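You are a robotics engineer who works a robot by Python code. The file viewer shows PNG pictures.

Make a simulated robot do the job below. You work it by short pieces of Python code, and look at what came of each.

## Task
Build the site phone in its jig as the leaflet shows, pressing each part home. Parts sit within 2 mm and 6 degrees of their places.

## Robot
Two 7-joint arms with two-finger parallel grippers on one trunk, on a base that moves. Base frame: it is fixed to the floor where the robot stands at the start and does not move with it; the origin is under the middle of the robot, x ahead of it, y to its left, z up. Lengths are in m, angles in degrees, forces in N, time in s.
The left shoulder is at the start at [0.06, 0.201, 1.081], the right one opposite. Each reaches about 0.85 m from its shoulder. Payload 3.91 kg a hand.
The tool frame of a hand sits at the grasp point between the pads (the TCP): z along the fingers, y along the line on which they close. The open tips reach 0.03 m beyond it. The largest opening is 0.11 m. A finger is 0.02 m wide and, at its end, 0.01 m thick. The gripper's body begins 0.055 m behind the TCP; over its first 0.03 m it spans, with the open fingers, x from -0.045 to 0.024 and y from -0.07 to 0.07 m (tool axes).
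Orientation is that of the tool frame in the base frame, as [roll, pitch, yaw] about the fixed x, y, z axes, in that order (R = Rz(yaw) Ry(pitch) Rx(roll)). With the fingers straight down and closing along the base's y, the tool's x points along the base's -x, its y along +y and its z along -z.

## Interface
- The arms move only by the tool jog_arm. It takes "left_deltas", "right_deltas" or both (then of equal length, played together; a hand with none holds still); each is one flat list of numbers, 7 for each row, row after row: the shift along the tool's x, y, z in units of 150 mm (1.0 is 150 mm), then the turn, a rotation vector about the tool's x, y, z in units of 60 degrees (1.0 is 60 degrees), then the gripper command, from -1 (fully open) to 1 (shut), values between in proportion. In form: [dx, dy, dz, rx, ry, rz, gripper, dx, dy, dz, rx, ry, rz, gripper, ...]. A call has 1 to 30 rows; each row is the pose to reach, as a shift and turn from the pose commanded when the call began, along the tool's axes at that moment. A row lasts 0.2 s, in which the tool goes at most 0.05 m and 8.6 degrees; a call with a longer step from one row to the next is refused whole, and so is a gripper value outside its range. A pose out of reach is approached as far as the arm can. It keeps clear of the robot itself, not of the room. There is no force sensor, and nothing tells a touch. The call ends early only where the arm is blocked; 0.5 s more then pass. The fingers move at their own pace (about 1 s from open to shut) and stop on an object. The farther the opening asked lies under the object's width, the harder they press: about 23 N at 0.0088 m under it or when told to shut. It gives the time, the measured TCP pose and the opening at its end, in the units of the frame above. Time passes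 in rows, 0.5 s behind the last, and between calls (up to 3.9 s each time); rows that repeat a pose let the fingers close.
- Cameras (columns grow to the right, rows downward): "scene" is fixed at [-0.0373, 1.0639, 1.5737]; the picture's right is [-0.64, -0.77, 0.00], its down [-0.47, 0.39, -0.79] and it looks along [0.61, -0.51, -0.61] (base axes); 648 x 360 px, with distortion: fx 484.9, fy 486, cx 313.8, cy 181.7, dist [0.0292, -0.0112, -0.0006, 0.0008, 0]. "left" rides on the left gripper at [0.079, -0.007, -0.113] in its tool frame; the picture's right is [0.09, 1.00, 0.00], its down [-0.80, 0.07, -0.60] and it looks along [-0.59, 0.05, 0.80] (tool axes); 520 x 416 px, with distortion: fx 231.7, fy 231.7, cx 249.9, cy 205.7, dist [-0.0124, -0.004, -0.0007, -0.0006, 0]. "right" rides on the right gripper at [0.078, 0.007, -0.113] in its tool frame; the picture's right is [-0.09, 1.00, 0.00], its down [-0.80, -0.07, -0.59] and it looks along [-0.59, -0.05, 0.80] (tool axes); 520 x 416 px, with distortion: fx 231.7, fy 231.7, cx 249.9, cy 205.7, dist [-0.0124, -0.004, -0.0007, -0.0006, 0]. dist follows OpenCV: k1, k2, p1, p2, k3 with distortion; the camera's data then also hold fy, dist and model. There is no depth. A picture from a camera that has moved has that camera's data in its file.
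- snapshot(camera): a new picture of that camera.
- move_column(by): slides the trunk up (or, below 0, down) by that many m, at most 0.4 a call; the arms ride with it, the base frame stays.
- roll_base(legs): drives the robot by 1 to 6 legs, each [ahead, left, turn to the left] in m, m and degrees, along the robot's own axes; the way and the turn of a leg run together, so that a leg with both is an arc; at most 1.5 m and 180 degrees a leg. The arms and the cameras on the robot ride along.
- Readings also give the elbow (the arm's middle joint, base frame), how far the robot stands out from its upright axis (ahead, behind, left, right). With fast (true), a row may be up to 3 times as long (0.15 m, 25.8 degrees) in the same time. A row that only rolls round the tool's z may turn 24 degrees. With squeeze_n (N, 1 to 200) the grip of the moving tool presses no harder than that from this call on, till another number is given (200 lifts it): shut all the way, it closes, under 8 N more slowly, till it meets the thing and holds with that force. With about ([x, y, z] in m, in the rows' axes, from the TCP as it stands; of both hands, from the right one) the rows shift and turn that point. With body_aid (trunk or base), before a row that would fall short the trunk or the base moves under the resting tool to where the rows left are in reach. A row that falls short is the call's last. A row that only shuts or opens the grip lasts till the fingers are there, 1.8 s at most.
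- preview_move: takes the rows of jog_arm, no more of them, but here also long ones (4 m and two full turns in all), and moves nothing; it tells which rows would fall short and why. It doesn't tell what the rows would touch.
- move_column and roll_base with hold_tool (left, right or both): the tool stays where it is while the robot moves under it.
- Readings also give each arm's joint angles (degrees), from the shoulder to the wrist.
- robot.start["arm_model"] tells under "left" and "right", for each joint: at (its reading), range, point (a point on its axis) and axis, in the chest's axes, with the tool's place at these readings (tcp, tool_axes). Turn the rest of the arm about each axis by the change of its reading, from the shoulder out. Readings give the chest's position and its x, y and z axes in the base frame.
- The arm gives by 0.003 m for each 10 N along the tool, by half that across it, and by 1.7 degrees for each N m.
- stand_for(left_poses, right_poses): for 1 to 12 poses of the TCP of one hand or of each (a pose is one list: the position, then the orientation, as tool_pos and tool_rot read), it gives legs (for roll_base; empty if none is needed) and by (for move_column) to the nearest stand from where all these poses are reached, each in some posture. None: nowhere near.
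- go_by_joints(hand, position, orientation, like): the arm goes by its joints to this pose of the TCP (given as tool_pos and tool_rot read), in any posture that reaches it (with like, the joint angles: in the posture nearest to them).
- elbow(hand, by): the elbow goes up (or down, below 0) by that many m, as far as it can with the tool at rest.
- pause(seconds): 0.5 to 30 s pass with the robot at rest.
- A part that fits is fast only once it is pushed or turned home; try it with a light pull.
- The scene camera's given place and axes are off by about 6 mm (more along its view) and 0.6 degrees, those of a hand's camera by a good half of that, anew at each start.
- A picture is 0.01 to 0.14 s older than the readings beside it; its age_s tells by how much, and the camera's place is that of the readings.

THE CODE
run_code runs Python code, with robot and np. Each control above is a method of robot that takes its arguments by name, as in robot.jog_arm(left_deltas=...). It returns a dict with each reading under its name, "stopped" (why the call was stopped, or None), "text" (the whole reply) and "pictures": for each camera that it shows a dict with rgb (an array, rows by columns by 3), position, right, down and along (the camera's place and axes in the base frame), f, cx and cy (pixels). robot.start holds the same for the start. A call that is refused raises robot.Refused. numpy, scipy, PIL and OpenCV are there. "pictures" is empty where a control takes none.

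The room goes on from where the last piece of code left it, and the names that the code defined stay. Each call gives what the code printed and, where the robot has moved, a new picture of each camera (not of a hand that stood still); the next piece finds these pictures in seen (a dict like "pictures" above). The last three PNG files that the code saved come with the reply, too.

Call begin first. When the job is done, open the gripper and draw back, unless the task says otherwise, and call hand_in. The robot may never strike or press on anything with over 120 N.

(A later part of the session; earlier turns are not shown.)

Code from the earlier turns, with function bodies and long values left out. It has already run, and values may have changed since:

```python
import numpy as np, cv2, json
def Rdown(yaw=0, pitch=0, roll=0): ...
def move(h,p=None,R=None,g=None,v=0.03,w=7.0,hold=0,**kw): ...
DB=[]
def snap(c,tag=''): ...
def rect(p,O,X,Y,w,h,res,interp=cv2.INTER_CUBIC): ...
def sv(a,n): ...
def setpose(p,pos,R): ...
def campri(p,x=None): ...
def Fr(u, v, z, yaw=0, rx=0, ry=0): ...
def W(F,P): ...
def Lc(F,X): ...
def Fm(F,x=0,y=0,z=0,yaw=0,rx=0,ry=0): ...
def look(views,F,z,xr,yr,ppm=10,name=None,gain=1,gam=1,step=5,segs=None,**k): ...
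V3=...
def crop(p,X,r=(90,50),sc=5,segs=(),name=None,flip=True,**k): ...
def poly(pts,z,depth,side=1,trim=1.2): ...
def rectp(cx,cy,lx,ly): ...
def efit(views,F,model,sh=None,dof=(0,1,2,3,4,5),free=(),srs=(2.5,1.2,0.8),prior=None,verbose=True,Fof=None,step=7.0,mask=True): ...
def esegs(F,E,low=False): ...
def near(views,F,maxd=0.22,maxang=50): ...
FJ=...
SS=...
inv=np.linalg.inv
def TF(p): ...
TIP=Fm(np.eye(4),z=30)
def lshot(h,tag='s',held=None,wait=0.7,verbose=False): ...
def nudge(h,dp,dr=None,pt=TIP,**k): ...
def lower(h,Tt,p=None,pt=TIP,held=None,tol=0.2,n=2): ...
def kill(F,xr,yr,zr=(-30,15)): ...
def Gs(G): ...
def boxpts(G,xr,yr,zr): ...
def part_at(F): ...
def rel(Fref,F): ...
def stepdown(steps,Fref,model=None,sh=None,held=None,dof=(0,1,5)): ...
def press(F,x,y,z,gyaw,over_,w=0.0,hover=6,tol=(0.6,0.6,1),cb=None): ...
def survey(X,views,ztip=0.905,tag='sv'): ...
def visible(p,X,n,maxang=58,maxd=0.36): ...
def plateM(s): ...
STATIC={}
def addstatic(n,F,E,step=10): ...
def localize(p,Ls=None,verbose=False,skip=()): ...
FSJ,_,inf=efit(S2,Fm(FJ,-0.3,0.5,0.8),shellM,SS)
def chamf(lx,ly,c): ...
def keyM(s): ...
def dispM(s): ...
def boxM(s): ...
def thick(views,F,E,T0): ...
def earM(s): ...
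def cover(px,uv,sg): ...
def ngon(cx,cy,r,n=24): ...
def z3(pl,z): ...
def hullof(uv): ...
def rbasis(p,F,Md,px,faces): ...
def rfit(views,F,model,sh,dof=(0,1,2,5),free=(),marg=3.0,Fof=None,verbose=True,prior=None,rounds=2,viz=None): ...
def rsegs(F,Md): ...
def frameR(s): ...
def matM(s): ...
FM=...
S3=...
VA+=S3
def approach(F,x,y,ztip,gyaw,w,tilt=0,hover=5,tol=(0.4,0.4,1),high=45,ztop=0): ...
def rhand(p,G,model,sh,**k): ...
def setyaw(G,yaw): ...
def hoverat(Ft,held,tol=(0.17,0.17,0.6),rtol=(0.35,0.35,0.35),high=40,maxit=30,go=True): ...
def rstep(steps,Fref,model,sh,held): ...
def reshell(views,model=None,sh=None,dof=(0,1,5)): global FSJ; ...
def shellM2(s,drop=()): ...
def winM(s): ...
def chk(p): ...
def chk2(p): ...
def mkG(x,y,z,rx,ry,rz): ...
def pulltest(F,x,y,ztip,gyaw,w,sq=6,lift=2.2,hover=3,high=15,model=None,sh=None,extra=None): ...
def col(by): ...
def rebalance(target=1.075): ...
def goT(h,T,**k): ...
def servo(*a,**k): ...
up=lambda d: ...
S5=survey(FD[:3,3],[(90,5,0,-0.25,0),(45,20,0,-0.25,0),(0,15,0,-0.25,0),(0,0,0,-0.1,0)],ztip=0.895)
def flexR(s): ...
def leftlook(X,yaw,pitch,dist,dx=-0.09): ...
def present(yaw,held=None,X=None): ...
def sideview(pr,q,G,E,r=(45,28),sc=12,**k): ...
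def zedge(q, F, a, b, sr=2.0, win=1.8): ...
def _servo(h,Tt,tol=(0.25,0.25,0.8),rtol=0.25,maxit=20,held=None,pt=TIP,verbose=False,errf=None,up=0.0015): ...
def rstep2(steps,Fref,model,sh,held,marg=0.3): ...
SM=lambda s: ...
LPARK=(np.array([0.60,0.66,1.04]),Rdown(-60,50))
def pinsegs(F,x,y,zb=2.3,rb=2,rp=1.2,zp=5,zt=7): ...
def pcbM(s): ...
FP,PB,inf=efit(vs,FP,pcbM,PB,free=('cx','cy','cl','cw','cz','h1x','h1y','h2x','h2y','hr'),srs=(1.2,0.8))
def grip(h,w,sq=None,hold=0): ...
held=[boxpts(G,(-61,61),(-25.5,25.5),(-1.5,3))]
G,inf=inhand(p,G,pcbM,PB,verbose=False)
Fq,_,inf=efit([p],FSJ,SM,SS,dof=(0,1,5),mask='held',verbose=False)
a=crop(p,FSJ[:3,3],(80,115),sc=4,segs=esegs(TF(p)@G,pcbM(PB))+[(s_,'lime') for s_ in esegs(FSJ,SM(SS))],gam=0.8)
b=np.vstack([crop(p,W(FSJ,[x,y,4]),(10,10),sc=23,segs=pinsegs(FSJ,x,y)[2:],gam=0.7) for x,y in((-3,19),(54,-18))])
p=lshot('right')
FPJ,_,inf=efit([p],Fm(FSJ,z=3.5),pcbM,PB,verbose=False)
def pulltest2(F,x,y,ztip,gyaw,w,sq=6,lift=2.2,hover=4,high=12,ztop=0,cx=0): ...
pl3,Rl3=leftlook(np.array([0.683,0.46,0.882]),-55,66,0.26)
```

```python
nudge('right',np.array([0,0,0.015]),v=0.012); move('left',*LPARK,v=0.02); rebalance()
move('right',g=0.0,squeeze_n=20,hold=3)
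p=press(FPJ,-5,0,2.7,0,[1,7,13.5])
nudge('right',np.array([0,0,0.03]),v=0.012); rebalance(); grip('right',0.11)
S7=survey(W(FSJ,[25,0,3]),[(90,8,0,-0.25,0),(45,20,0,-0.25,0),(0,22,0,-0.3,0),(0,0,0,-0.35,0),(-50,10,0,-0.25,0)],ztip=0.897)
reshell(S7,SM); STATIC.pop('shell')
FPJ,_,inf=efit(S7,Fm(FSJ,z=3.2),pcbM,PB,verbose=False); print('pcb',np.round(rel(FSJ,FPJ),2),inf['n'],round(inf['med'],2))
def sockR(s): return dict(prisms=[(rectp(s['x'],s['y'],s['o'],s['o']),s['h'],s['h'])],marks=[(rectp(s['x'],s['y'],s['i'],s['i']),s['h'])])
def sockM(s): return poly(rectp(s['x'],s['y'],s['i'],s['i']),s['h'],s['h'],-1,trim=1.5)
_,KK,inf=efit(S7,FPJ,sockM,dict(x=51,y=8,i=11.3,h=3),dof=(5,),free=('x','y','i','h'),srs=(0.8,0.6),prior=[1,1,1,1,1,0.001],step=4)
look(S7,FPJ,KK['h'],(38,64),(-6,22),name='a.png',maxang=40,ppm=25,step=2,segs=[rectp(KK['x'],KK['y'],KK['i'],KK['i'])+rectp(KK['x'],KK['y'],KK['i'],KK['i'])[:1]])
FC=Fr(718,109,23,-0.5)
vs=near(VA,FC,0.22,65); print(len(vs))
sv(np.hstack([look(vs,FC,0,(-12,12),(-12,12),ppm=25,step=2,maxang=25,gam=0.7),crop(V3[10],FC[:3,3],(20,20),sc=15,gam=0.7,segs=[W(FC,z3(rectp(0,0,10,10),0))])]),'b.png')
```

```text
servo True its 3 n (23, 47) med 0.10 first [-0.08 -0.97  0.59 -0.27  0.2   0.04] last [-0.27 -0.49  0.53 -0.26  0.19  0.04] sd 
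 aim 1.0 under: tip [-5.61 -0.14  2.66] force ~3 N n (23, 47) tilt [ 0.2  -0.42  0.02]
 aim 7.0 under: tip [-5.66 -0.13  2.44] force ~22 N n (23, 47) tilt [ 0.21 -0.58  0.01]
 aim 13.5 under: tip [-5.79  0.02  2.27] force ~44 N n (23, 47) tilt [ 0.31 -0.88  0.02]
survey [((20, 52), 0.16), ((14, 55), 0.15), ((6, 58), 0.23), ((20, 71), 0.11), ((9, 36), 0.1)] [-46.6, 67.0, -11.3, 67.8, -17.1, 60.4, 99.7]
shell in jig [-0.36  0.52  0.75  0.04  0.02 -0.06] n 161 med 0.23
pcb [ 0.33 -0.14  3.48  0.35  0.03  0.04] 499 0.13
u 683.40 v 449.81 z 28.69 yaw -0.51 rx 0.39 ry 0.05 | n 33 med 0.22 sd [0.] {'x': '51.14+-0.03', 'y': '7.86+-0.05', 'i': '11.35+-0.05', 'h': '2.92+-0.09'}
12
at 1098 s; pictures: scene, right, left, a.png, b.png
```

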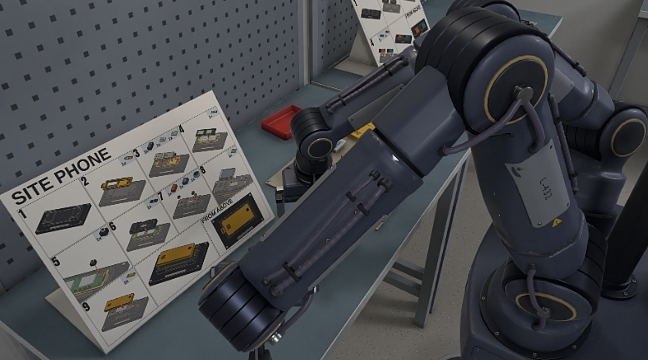

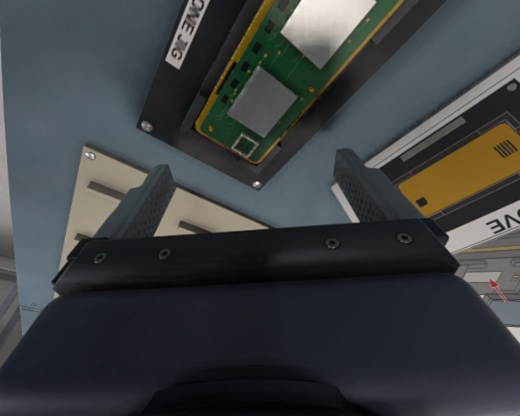

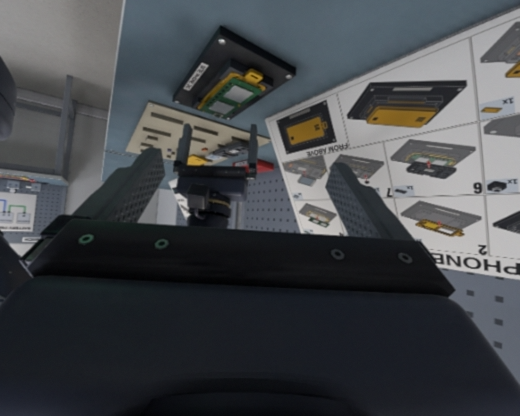

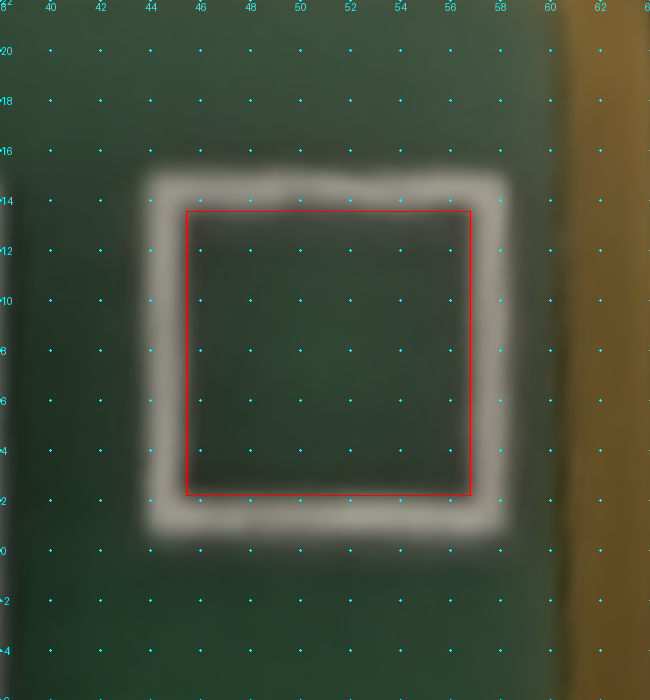

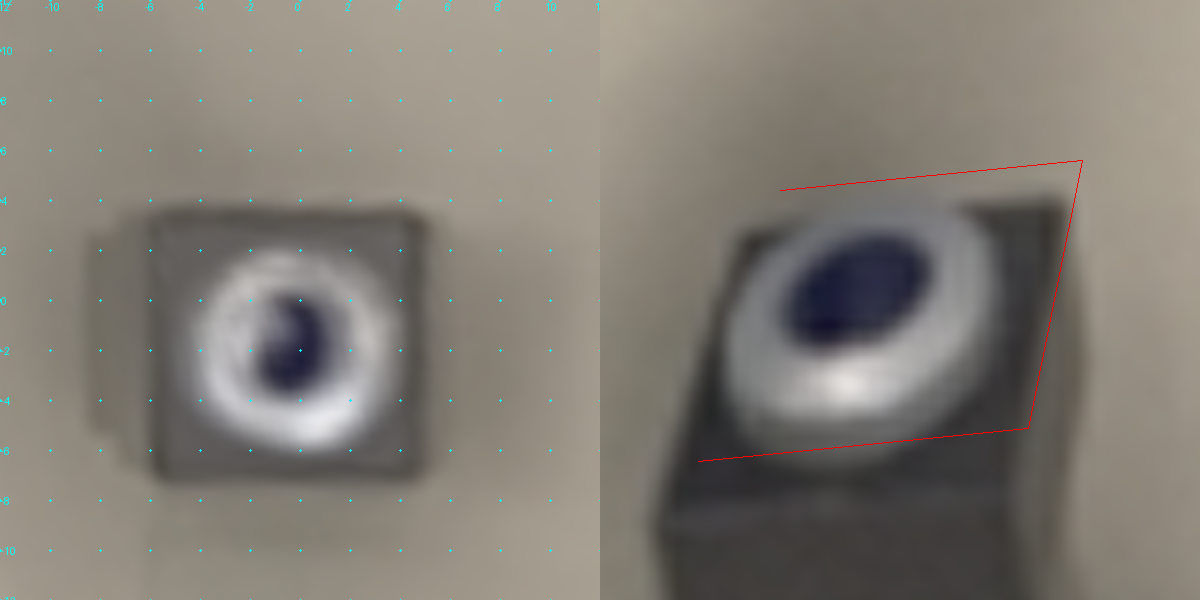

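```python
FC=Fm(FC,-0.3,-1.8)
FC,CS,inf=efit(vs,FC,boxM,dict(L=10.5,Wd=10.5,T=6.5),dof=(0,1,2,5),free=('L','Wd'),srs=(1.5,0.8),step=4)
print(thick(vs,FC,boxM(CS),6.5))
def camR_(s): return dict(prisms=[(rectp(0,0,s['L'],s['L']),0,s['T']),(ngon(0,0,s['r']),s['h'],s['h'])],marks=[(ngon(0,0,s['rl']),s['h']+0.2)])
FC2,CR,inf=rfit(vs,FC,camR_,dict(L=10.4,T=6.5,r=3.8,h=1.8,rl=2.2),free=('L','T','r','h','rl'),marg=1.5,viz='b.png')
sv(np.hstack([crop(q,W(FC,[0,0,-3]),(16,20),sc=12,gam=0.7,segs=rsegs(FC2,camR_(CR))) for q in(V3[10],V3[1],S3[3],S3[5])]),'a.png')
```

```text
u 716.14 v 109.56 z 23.25 yaw -0.49 rx 0.00 ry 0.00 | n 81 med 0.26 sd [0.02 0.02 0.04 0.32] {'L': '10.81+-0.04', 'Wd': '10.84+-0.03'}
(array([6.46, 6.52, 6.61]), 10)
u 716.10 v 109.45 z 23.12 yaw -0.42 rx 0.00 ry 0.00 | views 11 rms 7.9 sd [0.01 0.01 0.05 0.14] {'L': '10.30+-0.05', 'T': '6.15+-0.10', 'r': '3.63+-0.01', 'h': '2.41+-0.05', 'rl': '2.23+-0.01'}
at 1098 s; pictures: b.png, a.png
```

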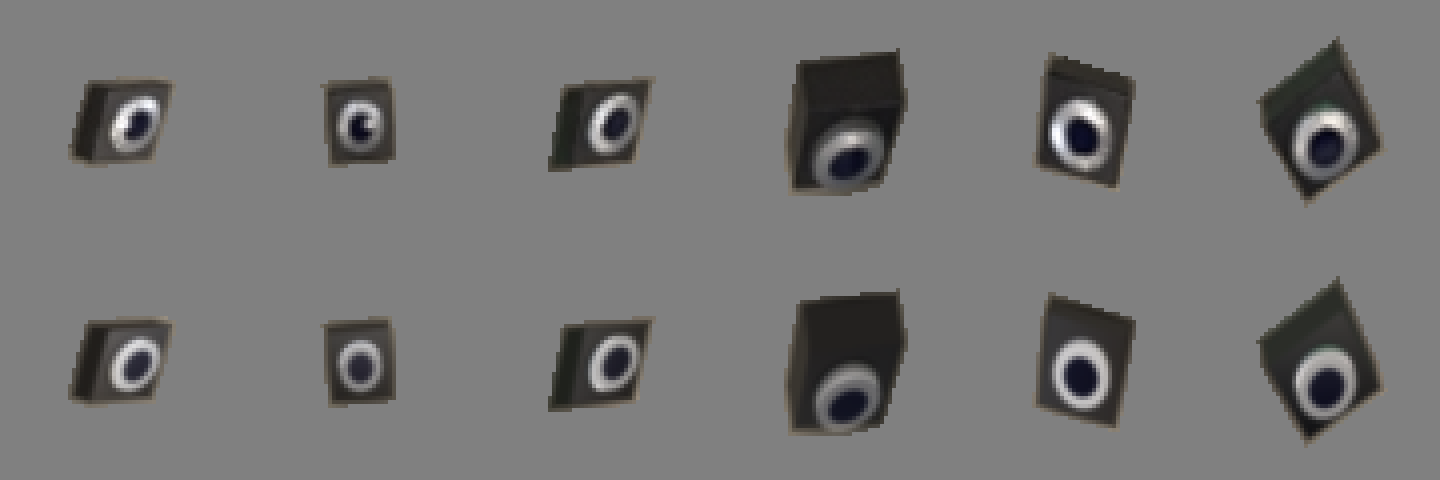

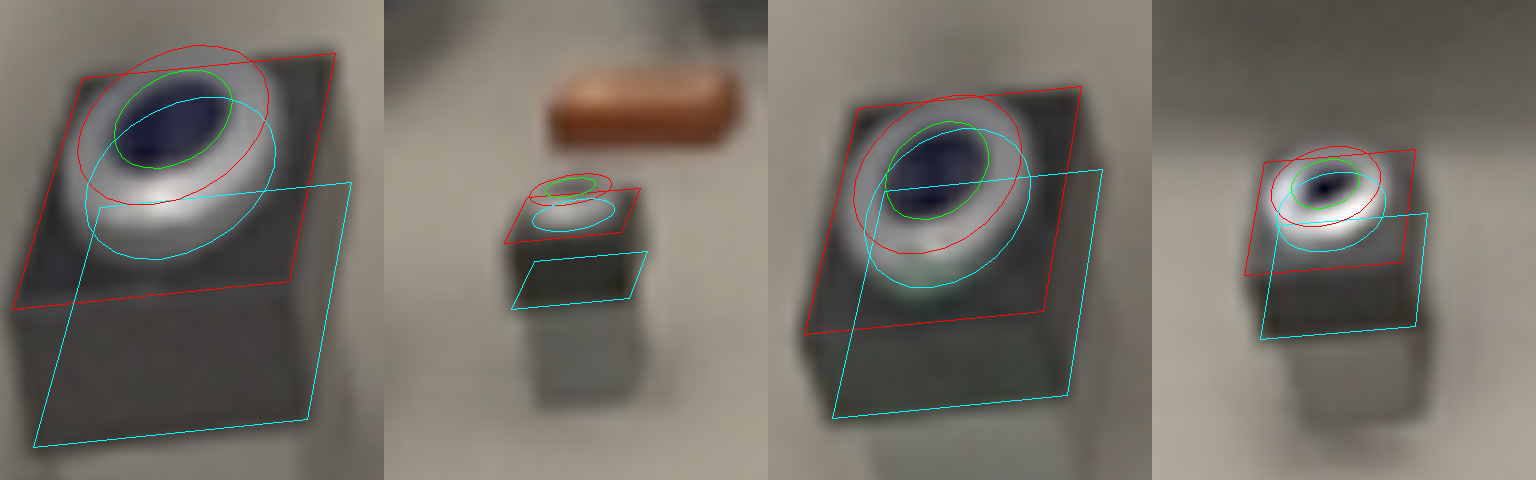

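```python
FC=FC2; CR['T']=6.9
move('right',[0.68,0.30,0.99],Rdown(0,5),v=0.025)
S8=survey((0.66,0.20,0.866),[(0,5,0,-0.25,0),(60,12,0,-0.25,0)],ztip=0.905)+survey((0.66,0.06,0.866),[(60,12,0,-0.25,0),(0,18,0,-0.25,0),(0,0,0,-0.3,0),(-60,12,0,-0.25,0)],ztip=0.905)
im=look(S8+S5,FM,10,(-215,215),(-150,20),ppm=4,step=10,maxang=30,name='a.png')
```

```text
survey [((3, 19), 0.07), ((4, 15), 0.1)] [-3.8, 41.3, 17.5, 102.9, -36.7, 40.1, -15.5]
survey [((2, 9), 0.04), ((4, 8), 0.06), ((2, 12), 0.05), ((5, 8), 0.07)] [-21.6, 34.5, -23.8, 108.8, -29.3, 37.3, 83.9]
at 1115 s; pictures: scene, right, a.png
```

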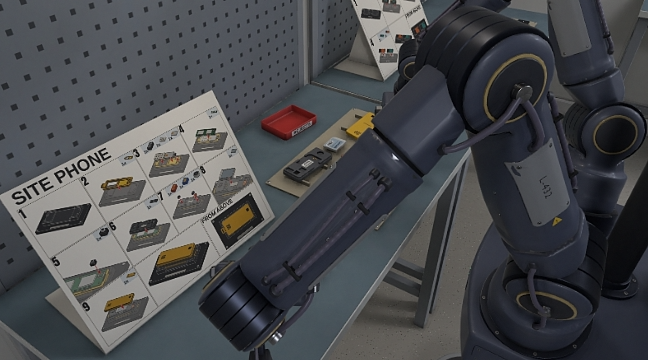

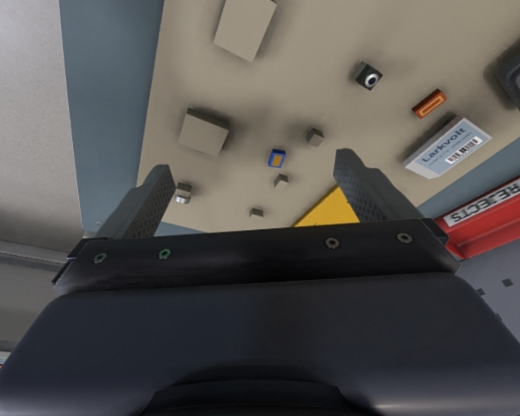

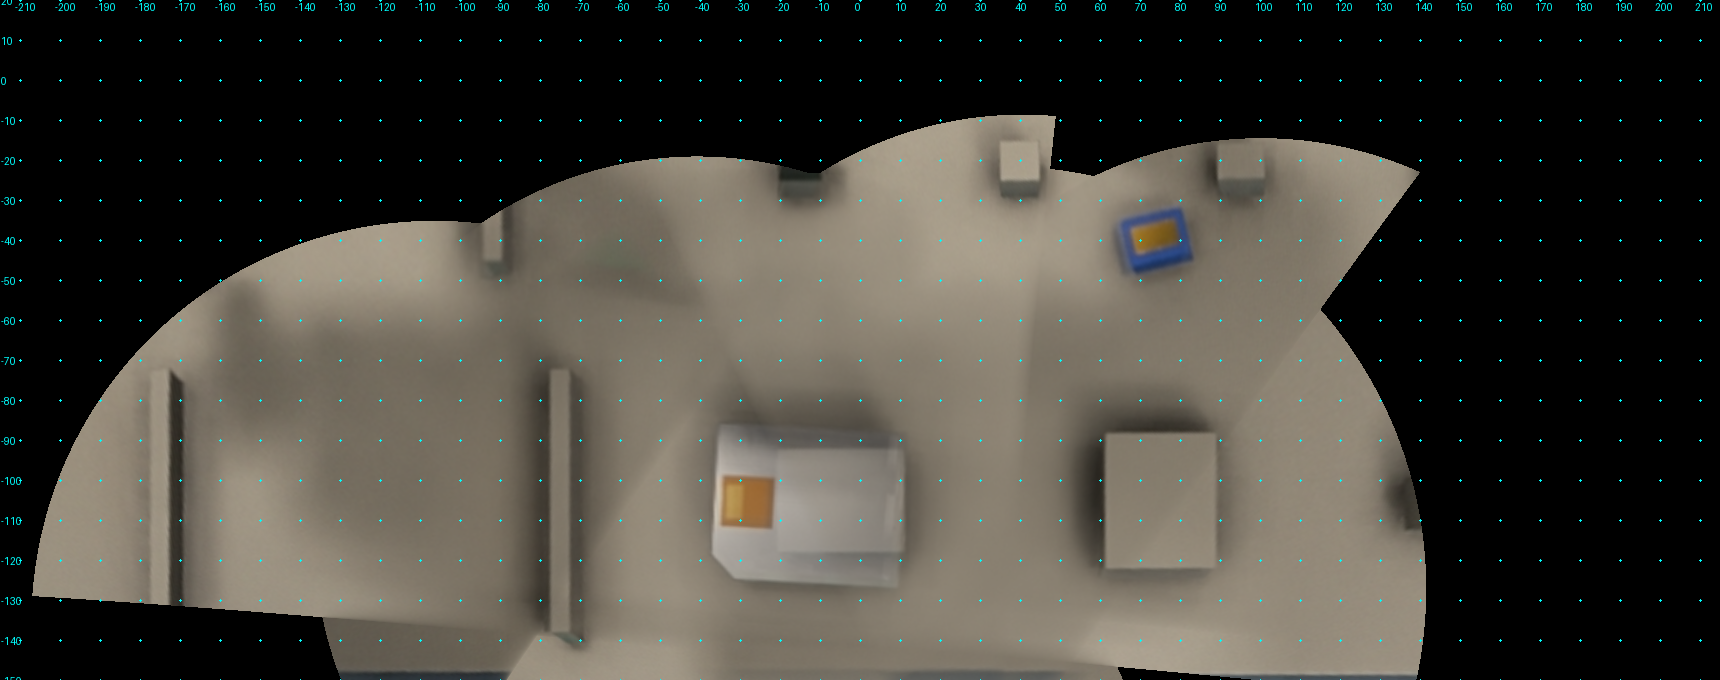

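```python
RESTS={}
def fitrest(n,x,y,L,Wd,views,srs=(3,1.5,0.8)):
    F=Fm(FM,x,y,10); vs_=near(views,F,0.26,55)
    F,s_,inf=efit(vs_,F,boxM,dict(L=L,Wd=Wd,T=10),dof=(0,1,2),free=('L','Wd'),srs=srs,verbose=False,step=8)
    print(n,np.round(rel(FM,F)[:3],2),round(s_['L'],2),round(s_['Wd'],2),inf['n'],round(inf['med'],2)); RESTS[n]=(F,s_); addstatic(n,F,boxM(s_),9)
fitrest('p40',40,-20,9.5,10,VA); fitrest('p95',95,-20,11,9,VA); fitrest('p150',150,-20,8,13,VA); fitrest('r1',-168,-20,5,58,VA)
def padR(s): return dict(prisms=[(rectp(0,0,s['L'],s['Wd']),0,s['T'])],marks=[(rectp(0,0,s['a'],s['b']),s['dz'])])
FB=Fr(696,22,12,12+90); FO=Fr(780,114,12,-8+90)
FB,BS,inf=rfit(near(VA,FB,0.22,65)[::2],FB,padR,dict(L=12,Wd=16,T=6,a=7,b=11,dz=0.3),free=('L','Wd','T','a','b','dz'),rounds=3,viz='a.png')
FO,OS,inf=rfit(near(VA,FO,0.23,65),FO,frameR,dict(L=10,Wd=19,T=6,a=7,b=15.5,c=4,d=12,dz=0.3),free=('L','Wd','T','a','b','c','d','dz'),rounds=3,viz='b.png')
addstatic('blue',FB,boxM(BS),6); addstatic('orange',FO,boxM(OS),6)
for q in S8: localize(q,verbose=True)
fitrest('key',75,-105,28,34,S8); fitrest('dsp',-5,-105,31,26,S8); fitrest('s1',-175,-105,5,66,S8); fitrest('s2',-75,-105,5,66,S8); fitrest('r2',-92,-20,5,58,S8)
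for q in S8: localize(q,verbose=True)
```

```text
p40 [ 39.98 -19.95   9.92] 9.58 9.71 77 0.09
p95 [ 94.99 -19.92   9.83] 11.54 8.71 79 0.09
p150 [150.03 -19.95   9.83] 7.62 13.56 61 0.1
r1 [-168.    -22.2    10.16] 4.76 54.88 194 0.07
u 697.87 v 21.44 z 12.08 yaw 103.08 rx 0.00 ry 0.00 | views 3 rms 6.1 sd [0.02 0.02 0.08 0.19] {'L': '11.56+-0.08', 'Wd': '15.50+-0.09', 'T': '5.44+-0.13', 'a': '6.91+-0.03', 'b': '12.00+-0.05', 'dz': '0.65+-0.09'}
u 779.01 v 113.65 z 12.15 yaw 78.17 rx 0.00 ry 0.00 | views 12 rms 5.7 sd [0.01 0.01 0.03 0.09] {'L': '9.73+-0.04', 'Wd': '19.55+-0.04', 'T': '5.44+-0.05', 'a': '5.75+-0.04', 'b': '15.32+-0.05', 'c': '3.54+-0.05', 'd': '13.23+-0.07', 'dz': '0.73+-0.03'}
loc 542 right n (3, 40) med 0.09 prior [ 0.65  0.15  0.03 -0.04  0.01 -0.03]
loc 543 right n (4, 32) med 0.12 prior [-0.09  0.19  0.76 -0.01 -0.02  0.02]
loc 544 right n (2, 32) med 0.2 prior [ 0.16 -0.03 -0.22 -0.02  0.04  0.01]
loc 545 right n (4, 44) med 0.14 prior [ 0.74 -0.7   0.02 -0.02  0.02  0.02]
loc 546 right n (2, 40) med 0.07 prior [-0.27  0.14  0.08 -0.01  0.03 -0.02]
loc 547 right n (5, 32) med 0.12 prior [ 0.5  -0.06  0.19  0.03 -0.05 -0.03]
key [  74.95 -104.99    9.74] 27.78 33.89 54 0.09
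dsp [  -5.13 -104.99    9.82] 31.79 25.77 62 0.11
s1 [-175.12 -105.     10.  ] 4.64 64.91 27 0.04
s2 [-75.19 -95.57  10.03] 4.86 46.82 72 0.08
r2 [-92.1  -20.45   9.95] 4.71 54.72 47 0.05
loc 542 right n (3, 93) med 0.06 prior [ 0.7   0.16  0.03 -0.04  0.02 -0.02]
loc 543 right n (4, 68) med 0.09 prior [-0.05  0.15  0.8   0.   -0.01  0.03]
loc 544 right n (2, 59) med 0.14 prior [ 0.15 -0.09 -0.05  0.02  0.06 -0.03]
loc 545 right n (4, 92) med 0.08 prior [ 0.75 -0.85  0.03 -0.01  0.03  0.06]
loc 546 right n (2, 83) med 0.08 prior [-0.29  0.21  0.11 -0.02  0.04 -0.01]
loc 547 right n (5, 53) med 0.07 prior [ 0.52 -0.06  0.16  0.04 -0.05 -0.03]
at 1115 s; pictures: a.png, b.png
```

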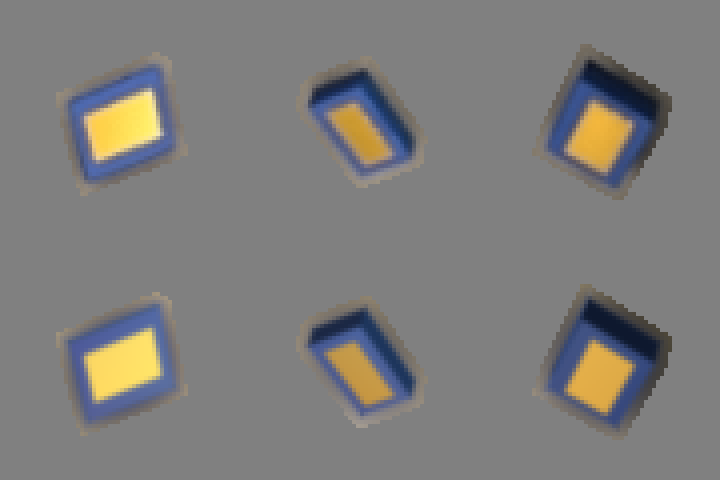

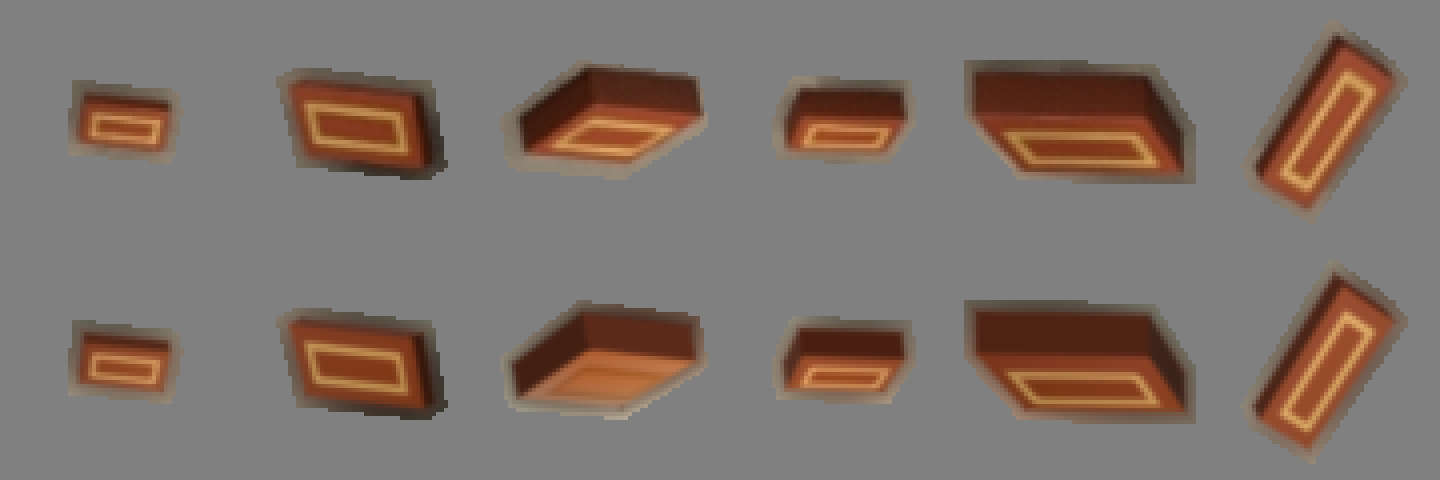

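```python
rebalance()
p,Tg,ok=approach(FC,0,0,-3.7,-90,0.018,ztop=2.5,hover=4,tol=(0.4,0.3,1))
p=lower('right',Tg,p); pre=p; G0=inv(TF(p))@FC; print(Gs(G0))
Ga,_=rhand(pre,G0,camR_,CR,dof=(0,1,5),marg=1.5,verbose=False); print('pre',Gs(Ga))
kill(FC,(-8,8),(-8,8),(-6,5))
print(grip('right',0.0,7)); p1=lshot('right'); G1,_=rhand(p1,G0,camR_,CR,dof=(0,1),marg=0.5,verbose=False); print('closed',Gs(G1),'from world',Gs(inv(TF(p1))@FC))
col(0.008); nudge('right',np.array([0,0,0.035]),v=0.012); p=lshot('right'); G2,_=rhand(p,G0,camR_,CR,dof=(0,1),marg=0.5,verbose=False); print('lifted',Gs(G2),p['w'])
sv(np.hstack([crop(q,(TF(q)@G0)[:3,3],(20,25),sc=12,segs=rsegs(TF(q)@G0,camR_(CR)),gam=0.6) for q in(pre,p1,p)]),'a.png')
```

```text
servo True its 0 n (0, 76) med 0.07 first [-0.94 -0.05 -1.3   0.07 -0.04 -0.02] last [-0.94 -0.05 -1.3   0.07 -0.04 -0.02] sd 
servo True its 6 n (0, 71) med 0.05 first [-1.03 -0.06 -1.68  0.07 -0.03 -0.  ] last [ 0.25 -0.05 -0.13  0.08 -0.04 -0.01] sd 
lowered: err [-0.02 -0.32  0.42] [ 0.07 -0.05 -0.02] n (0, 69)
in tool: [ 0.02 -0.32 25.89] rot [  0.05  -0.07 -89.98]
pre in tool: [-0.01 -0.26 25.89] rot [  0.05  -0.07 -90.09]
0.0103
closed in tool: [ 0.04  0.01 25.88] rot [  0.05  -0.07 -89.98] from world in tool: [ 0.19 -0.42 26.33] rot [  0.18  -0.16 -89.97]
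lifted in tool: [ 0.06  0.   25.88] rot [  0.05  -0.07 -89.98] 0.0103
at 1137 s; pictures: scene, right, a.png
```

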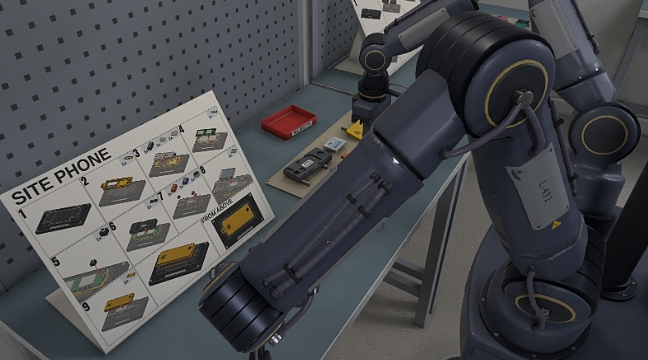

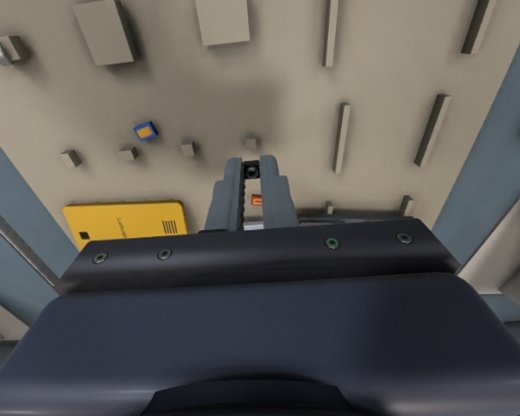

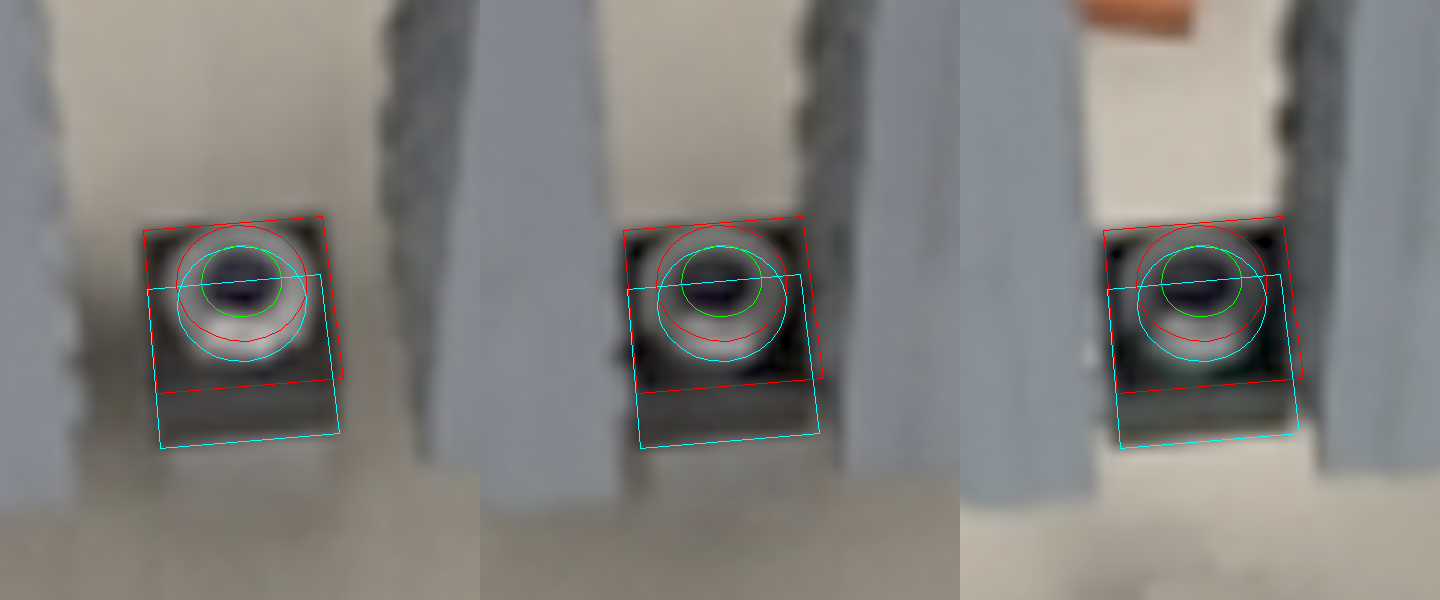

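```python
G=mkG(0.06,0.07,25.9,0.05,-0.07,-89.98); held=[boxpts(G,(-5.6,5.6),(-5.6,5.6),(-7,2.6))]
addstatic('pcb',FPJ,pcbM(PB)); FtC=Fm(FPJ,51.07,7.93,0); FtC[:3,:3]=Fm(FSJ,yaw=0.04)[:3,:3]
p,ok=hoverat(Fm(FtC,z=11.8),held,tol=(0.2,0.2,0.9),rtol=(0.4,0.4,0.5),maxit=45)
Gq,_=rhand(p,G,camR_,CR,dof=(0,1),marg=0.5,verbose=False); print(Gs(Gq))
sq=[W(FtC,z3(rectp(0,0,11.4,11.4)+rectp(0,0,11.4,11.4)[:1],2.95))]
a=crop(p,W(FtC,[0,0,6]),(30,30),sc=12,segs=rsegs(TF(p)@G,camR_(CR))[:2]+[(s_,'lime') for s_ in sq],gam=0.6)
if ok:
    z=rel(FtC,TF(p)@G)[2]; p=rstep2([z-8.3,1.4],FtC,camR_,CR,held,0.5)
b=crop(p,W(FtC,[0,0,6]),(30,30),sc=12,segs=rsegs(TF(p)@G,camR_(CR))[:2]+[(s_,'lime') for s_ in sq],gam=0.6)
sv(np.hstack([a,b]),'a.png')
```

```text
servo True its 1 n (19, 177) med 0.13 first [-1.66 -1.65  0.22  0.08 -0.14 -0.12] last [-1.   -0.04  0.58  0.09 -0.16 -0.12] sd 
servo True its 0 n (19, 175) med 0.13 first [ 0.15 -0.03 -0.27  0.09 -0.15 -0.11] last [ 0.15 -0.03 -0.27  0.09 -0.15 -0.11] sd 
in tool: [ 0.    0.17 25.9 ] rot [  0.05  -0.07 -89.98]
down 3.8 [ 0.17  0.55  7.94 -0.11 -0.09  0.12] n (19, 167) w 0.0103 slip [-0.03  0.21]
down 5.2 [-0.14  0.24  6.79 -0.15 -0.07  0.13] n (19, 163) w 0.0103 slip [-0.12  0.38]
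at 1147 s; pictures: scene, right, left, a.png
```

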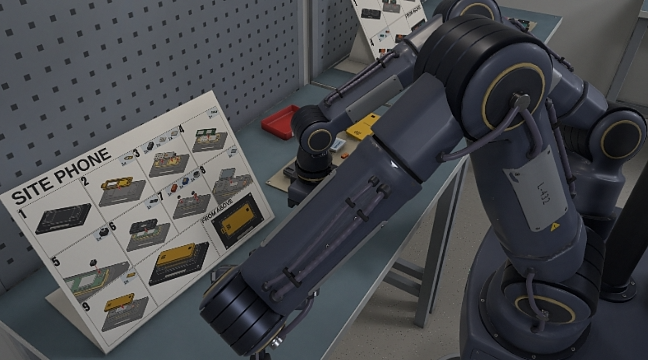

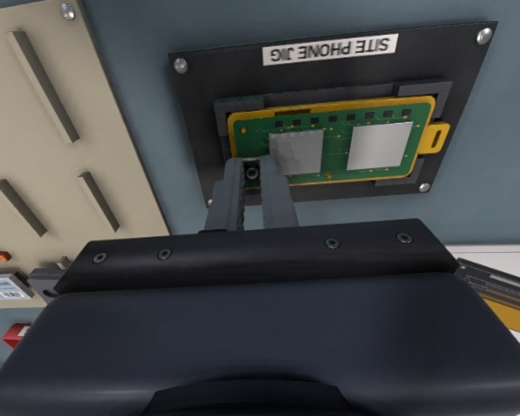

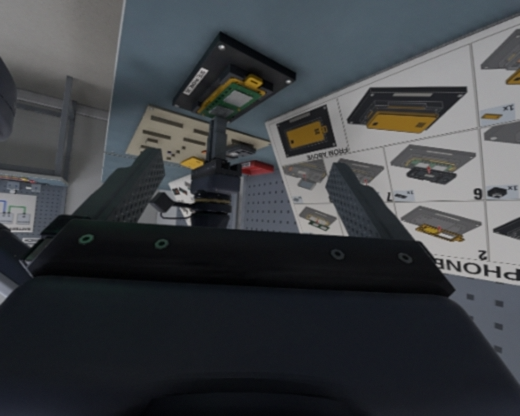

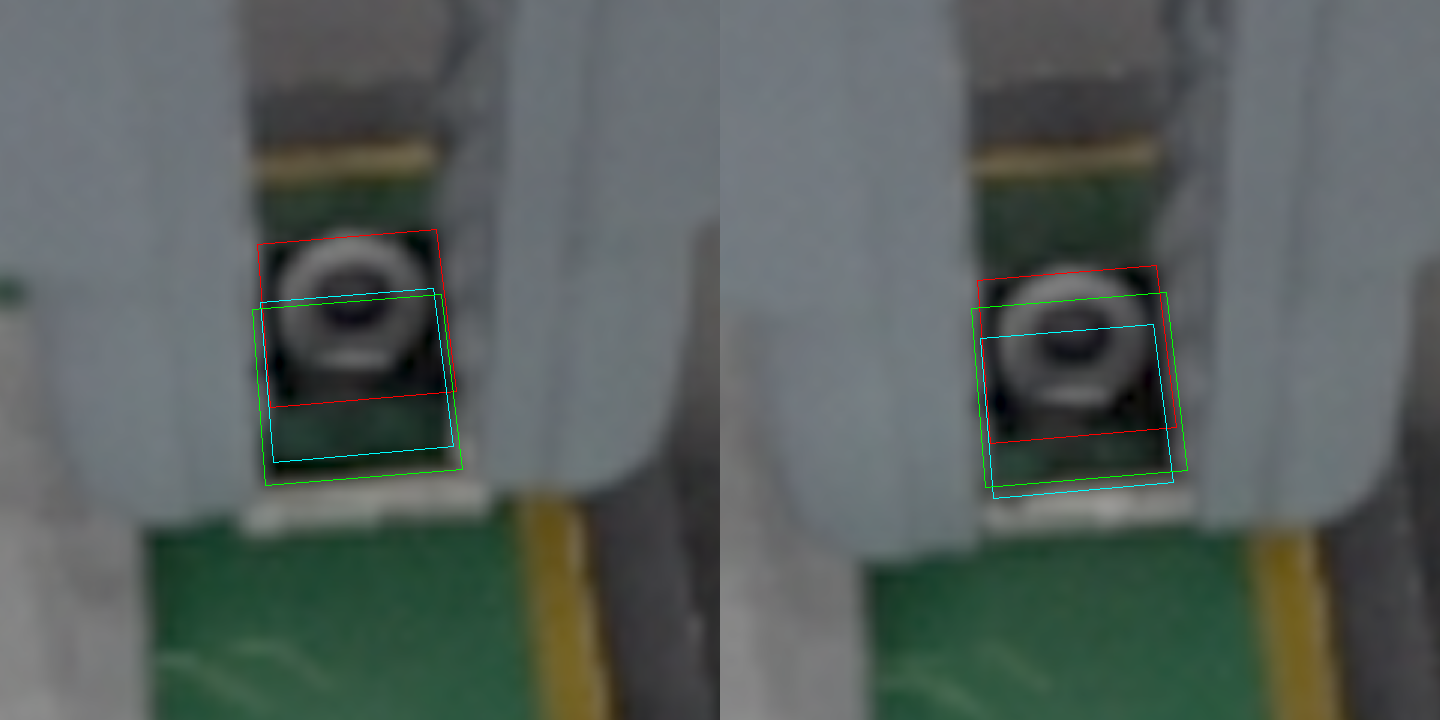

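```python
grip('right',0.017); col(0.010); nudge('right',np.array([0,0,0.012]),v=0.012); rebalance()
move('right',g=0.0,squeeze_n=20,hold=3)
p=press(FtC,0,0,9.1,-90,[1,3,6,10,13,6])
nudge('right',np.array([0,0,0.03]),v=0.012); rebalance(); grip('right',0.11); STATIC.pop('pcb')
S9=survey(W(FSJ,[35,0,5]),[(0,22,0,-0.3,0),(0,0,0,-0.35,0),(50,15,0,-0.25,0),(90,8,0,-0.25,0)],ztip=0.9)
FPJ,_,inf=efit(S9,FPJ,pcbM,PB,verbose=False); print('pcb in jig',np.round(rel(FJ,FPJ),2),inf['n'],round(inf['med'],2))
FCJ,_,_=rfit(S9,Fm(FPJ,51,8,7),camR_,dict(CR,T=4),dof=(0,1,2,5),marg=0.5); print('cam',np.round(rel(FPJ,FCJ),2))
sv(np.hstack([crop(q,FCJ[:3,3],(25,25),sc=10,segs=rsegs(FCJ,camR_(CR))[:1],gam=0.6) for q in(S9[0],S9[1],S9[2])]),'a.png')
```

```text
servo True its 2 n (19, 158) med 0.13 first [ 1.02  0.52 -0.62 -0.06  0.35 -0.14] last [ 0.52 -0.03  0.46 -0.06  0.34 -0.14] sd 
 aim 1.0 under: tip [ 0.31 -0.61  8.73] force ~2 N n (19, 164) tilt [-0.1  -0.33 -0.13]
 aim 3.0 under: tip [ 0.24 -0.37  8.57] force ~8 N n (19, 174) tilt [-0.06 -0.33 -0.1 ]
 aim 6.0 under: tip [ 0.24 -0.34  8.36] force ~18 N n (19, 173) tilt [-0.17 -0.46 -0.09]
 aim 10.0 under: tip [ 0.19 -0.15  8.08] force ~30 N n (19, 172) tilt [-0.23 -0.55 -0.05]
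 aim 13.0 under: tip [ 0.03 -0.13  8.34] force ~41 N n (19, 172) tilt [-0.26 -0.62 -0.05]
 aim 6.0 under: tip [ 0.05 -0.11  8.37] force ~18 N n (19, 172) tilt [-0.18 -0.46 -0.05]
survey [((4, 47), 0.09), ((20, 88), 0.11), ((18, 49), 0.06), ((21, 38), 0.16)] [-25.7, 68.6, 26.5, 64.9, -38.6, 63.3, -30.7]
pcb in jig [-0.51  0.09  4.26  0.13  0.04  0.18] 417 0.16
u 690.67 v 399.23 z 35.97 yaw -0.57 rx 0.12 ry 0.04 | views 4 rms 7.2 sd [0.02 0.02 0.05 0.46] {}
cam [51.    7.83  7.27  0.    0.   -0.25]
at 1180 s; pictures: scene, right, left, a.png
```

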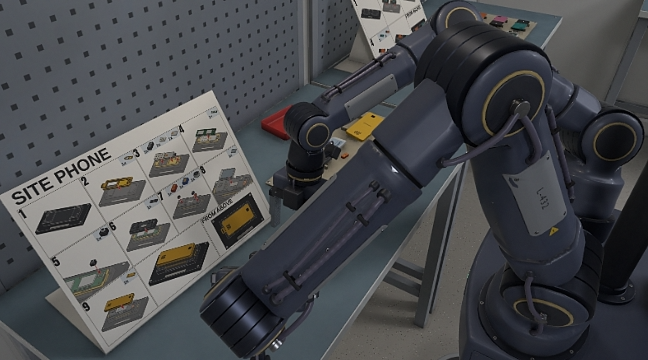

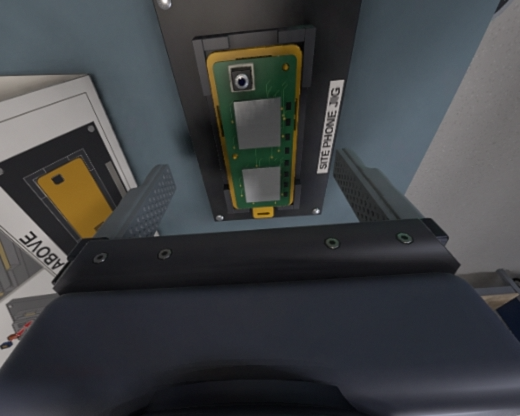

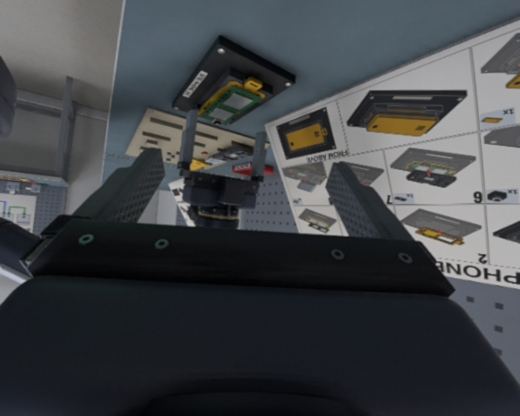

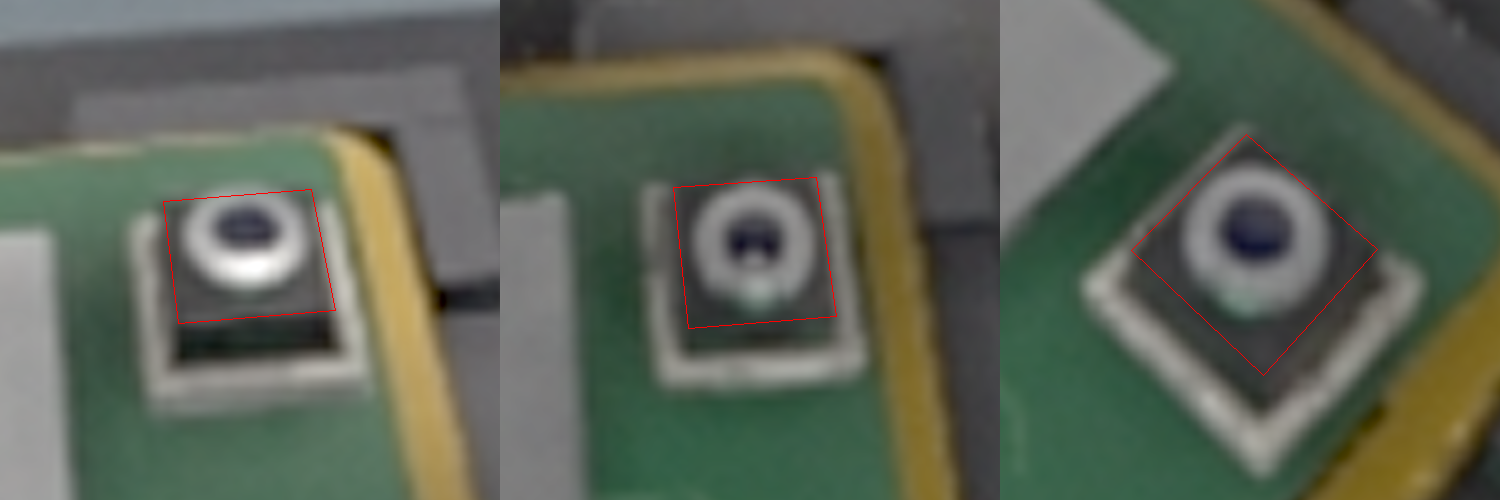

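```python
p,Tg,ok=approach(FCJ,0,0,-3.0,-90,0.017,hover=4,ztop=2.5,tol=(0.4,0.3,1),high=15)
p=lower('right',Tg,p,tol=0.3); print('grip',grip('right',0.0,6)); out=[]
def chk(F0):
    p=lshot('right'); F,_,inf=efit([p],F0,pcbM,PB,srs=(3,1.5,0.8),verbose=False)
    print('tip',np.round(Lc(FCJ,(TF(p)@TIP)[:3,3]),2),'board at socket',np.round(rel(Fm(FPJ,51,8),Fm(F,51,8)),2),inf['n'],round(inf['med'],2)); out.append(p); return F
F1=chk(FPJ); col(0.002); F2=chk(F1); col(-0.002); chk(F1)
grip('right',0.017); col(0.010); move('right',squeeze_n=20)
sv(np.hstack([crop(q,W(FPJ,[25,0,0]),(70,45),sc=6,segs=esegs(F1,pcbM(PB)[:12]),gam=0.7) for q in out[:2]]),'a.png')
```

```text
servo True its 0 n (19, 98) med 0.09 first [ 0.31 -0.11  0.12  0.09 -0.34 -0.08] last [ 0.31 -0.11  0.12  0.09 -0.34 -0.08] sd 
servo True its 4 n (19, 95) med 0.11 first [ 0.41  0.01  1.63  0.1  -0.37 -0.08] last [-0.07 -0.01 -0.51 -0.13  0.02 -0.07] sd 
lowered: err [ 0.1   0.31 -0.15] [-0.13  0.02 -0.08] n (19, 87)
grip 0.0107
tip [ 0.4  -0.09 -3.39] board at socket [ 0.14  0.2  -0.29 -0.24  0.13  0.05] 106 0.12
tip [-0.03  0.02 -1.29] board at socket [-0.23  0.26  2.21  0.47 -0.14 -0.04] 102 0.11
tip [ 0.65 -0.11 -3.12] board at socket [ 0.39  0.23 -0.04 -0.27 -0.    0.07] 101 0.12
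at 1201 s; pictures: scene, right, a.png
```

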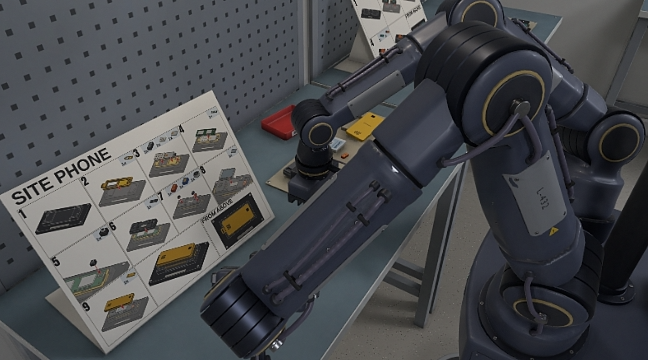

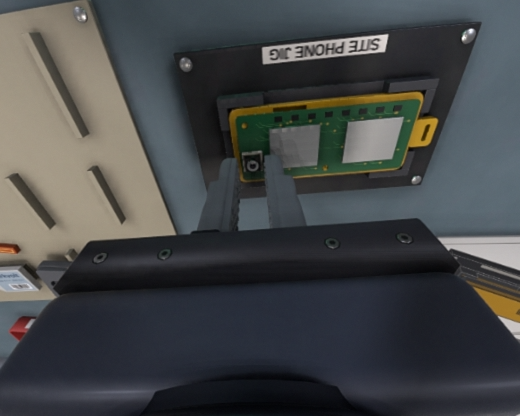

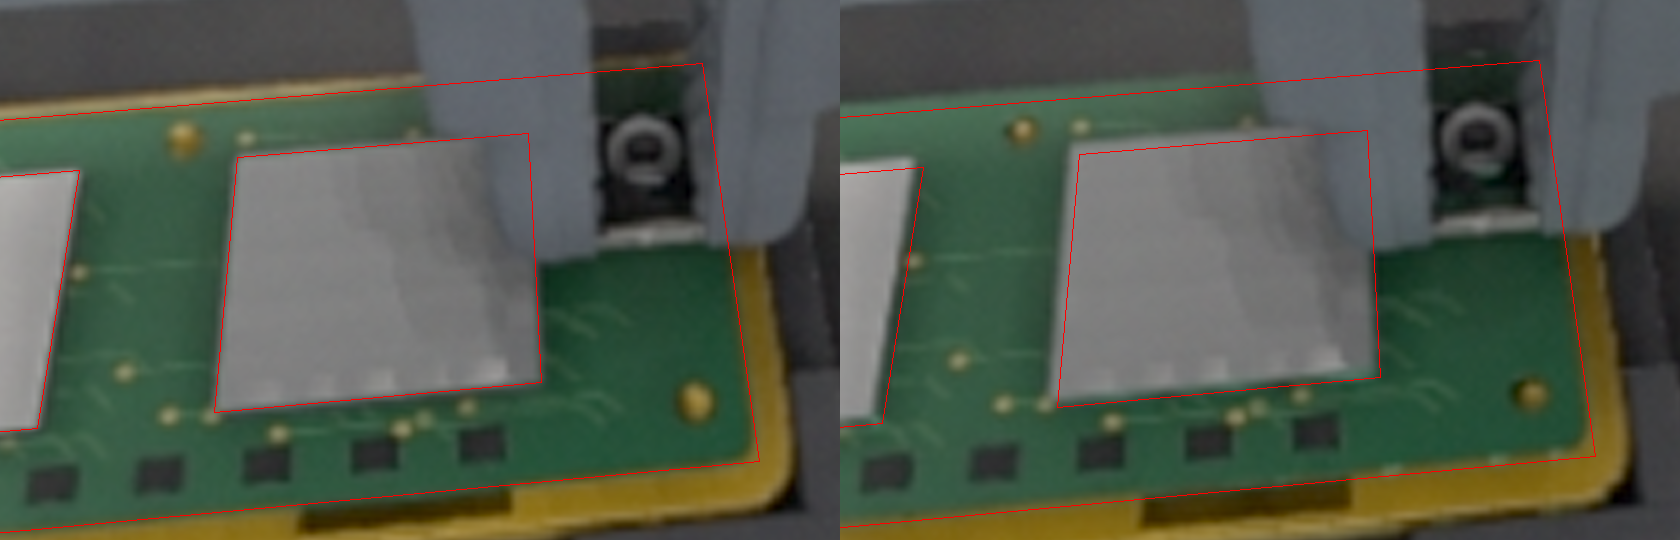

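```python
nudge('right',np.array([0,0,0.012]),v=0.012); rebalance(); move('right',g=0.0,squeeze_n=20,hold=3)
p=lshot('right'); FPJ,_,inf=efit([p],FPJ,pcbM,PB,dof=(0,1,5),verbose=False); print(np.round(rel(FJ,FPJ),2))
FtC2=Fm(FPJ,51.0,7.85,0); FtC2[:3,:3]=FtC[:3,:3]; print(np.round(rel(FtC,FtC2),2))
first=[q for q in DB if q['cam']=='right' and q['tag']=='s' and q['w']<0.002 and abs(Lc(FtC,(TF(q)@TIP)[:3,3])-[0,0,8.4]).max()<1.0]
for q in first:
    localize(q); F,_,inf=efit([q],FPJ,pcbM,PB,dof=(0,1,2,4,5),verbose=False); print('first press',q['id'],np.round(Lc(FtC,(TF(q)@TIP)[:3,3]),2),'board',np.round(rel(FtC,Fm(F,51,8))[[2,4]],2),q['w'])
def cb(q):
    F,_,inf=efit([q],FPJ,pcbM,PB,dof=(0,1,2,4,5),verbose=False); print('      board',np.round(rel(FtC,Fm(F,51,8))[[2,4]],2),q['w'])
p=press(FtC2,0,0,9.1,-90,[1,3,6,10,13,6,2],cb=cb)
```

```text
[-0.44  0.39  4.26  0.13  0.04  0.18]
[-0.5   0.11  0.01  0.    0.   -0.  ]
first press 568 [ 0.23 -0.61  8.74] board [-0.18  0.14] 0.0
first press 569 [ 0.11 -0.37  8.59] board [-0.3   0.22] 0.0
first press 570 [ 0.1  -0.34  8.37] board [-0.44  0.33] 0.0
first press 571 [ 0.03 -0.13  8.11] board [-0.56  0.46] 0.0
first press 572 [-0.12 -0.12  8.36] board [-0.36  0.12] 0.0
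first press 573 [-0.13 -0.07  8.4 ] board [-0.4   0.29] 0.0
servo True its 0 n (19, 100) med 0.12 first [ 0.57 -0.41  0.12 -0.01  0.07 -0.07] last [ 0.57 -0.41  0.12 -0.01  0.07 -0.07] sd 
 aim 1.0 under: tip [-0.47 -0.82  8.76] force ~2 N n (19, 93) tilt [-0.03 -0.17 -0.07]
      board [-0.12  0.1 ] 0.0
 aim 3.0 under: tip [-0.71 -0.74  8.58] force ~8 N n (19, 93) tilt [-0.05 -0.18 -0.06]
      board [-0.15  0.16] 0.0
 aim 6.0 under: tip [-0.93 -0.43  8.39] force ~18 N n (19, 94) tilt [-0.09 -0.26 -0.04]
      board [-0.31  0.29] 0.0
 aim 10.0 under: tip [-1.11 -0.16  8.13] force ~30 N n (19, 93) tilt [-0.51 -0.37 -0.08]
      board [-0.38  0.42] 0.0
 aim 13.0 under: tip [-1.24 -0.01  7.97] force ~40 N n (19, 90) tilt [-0.53 -0.45 -0.06]
      board [-0.4   0.46] 0.0
 aim 6.0 under: tip [-1.14 -0.05  8.38] force ~18 N n (19, 91) tilt [-0.48 -0.24 -0.07]
      board [-0.34  0.34] 0.0
 aim 2.0 under: tip [-0.75 -0.54  8.71] force ~5 N n (19, 93) tilt [-0.36 -0.32 -0.05]
      board [-0.24  0.21] 0.0
at 1216 s; pictures: scene, right, left
```

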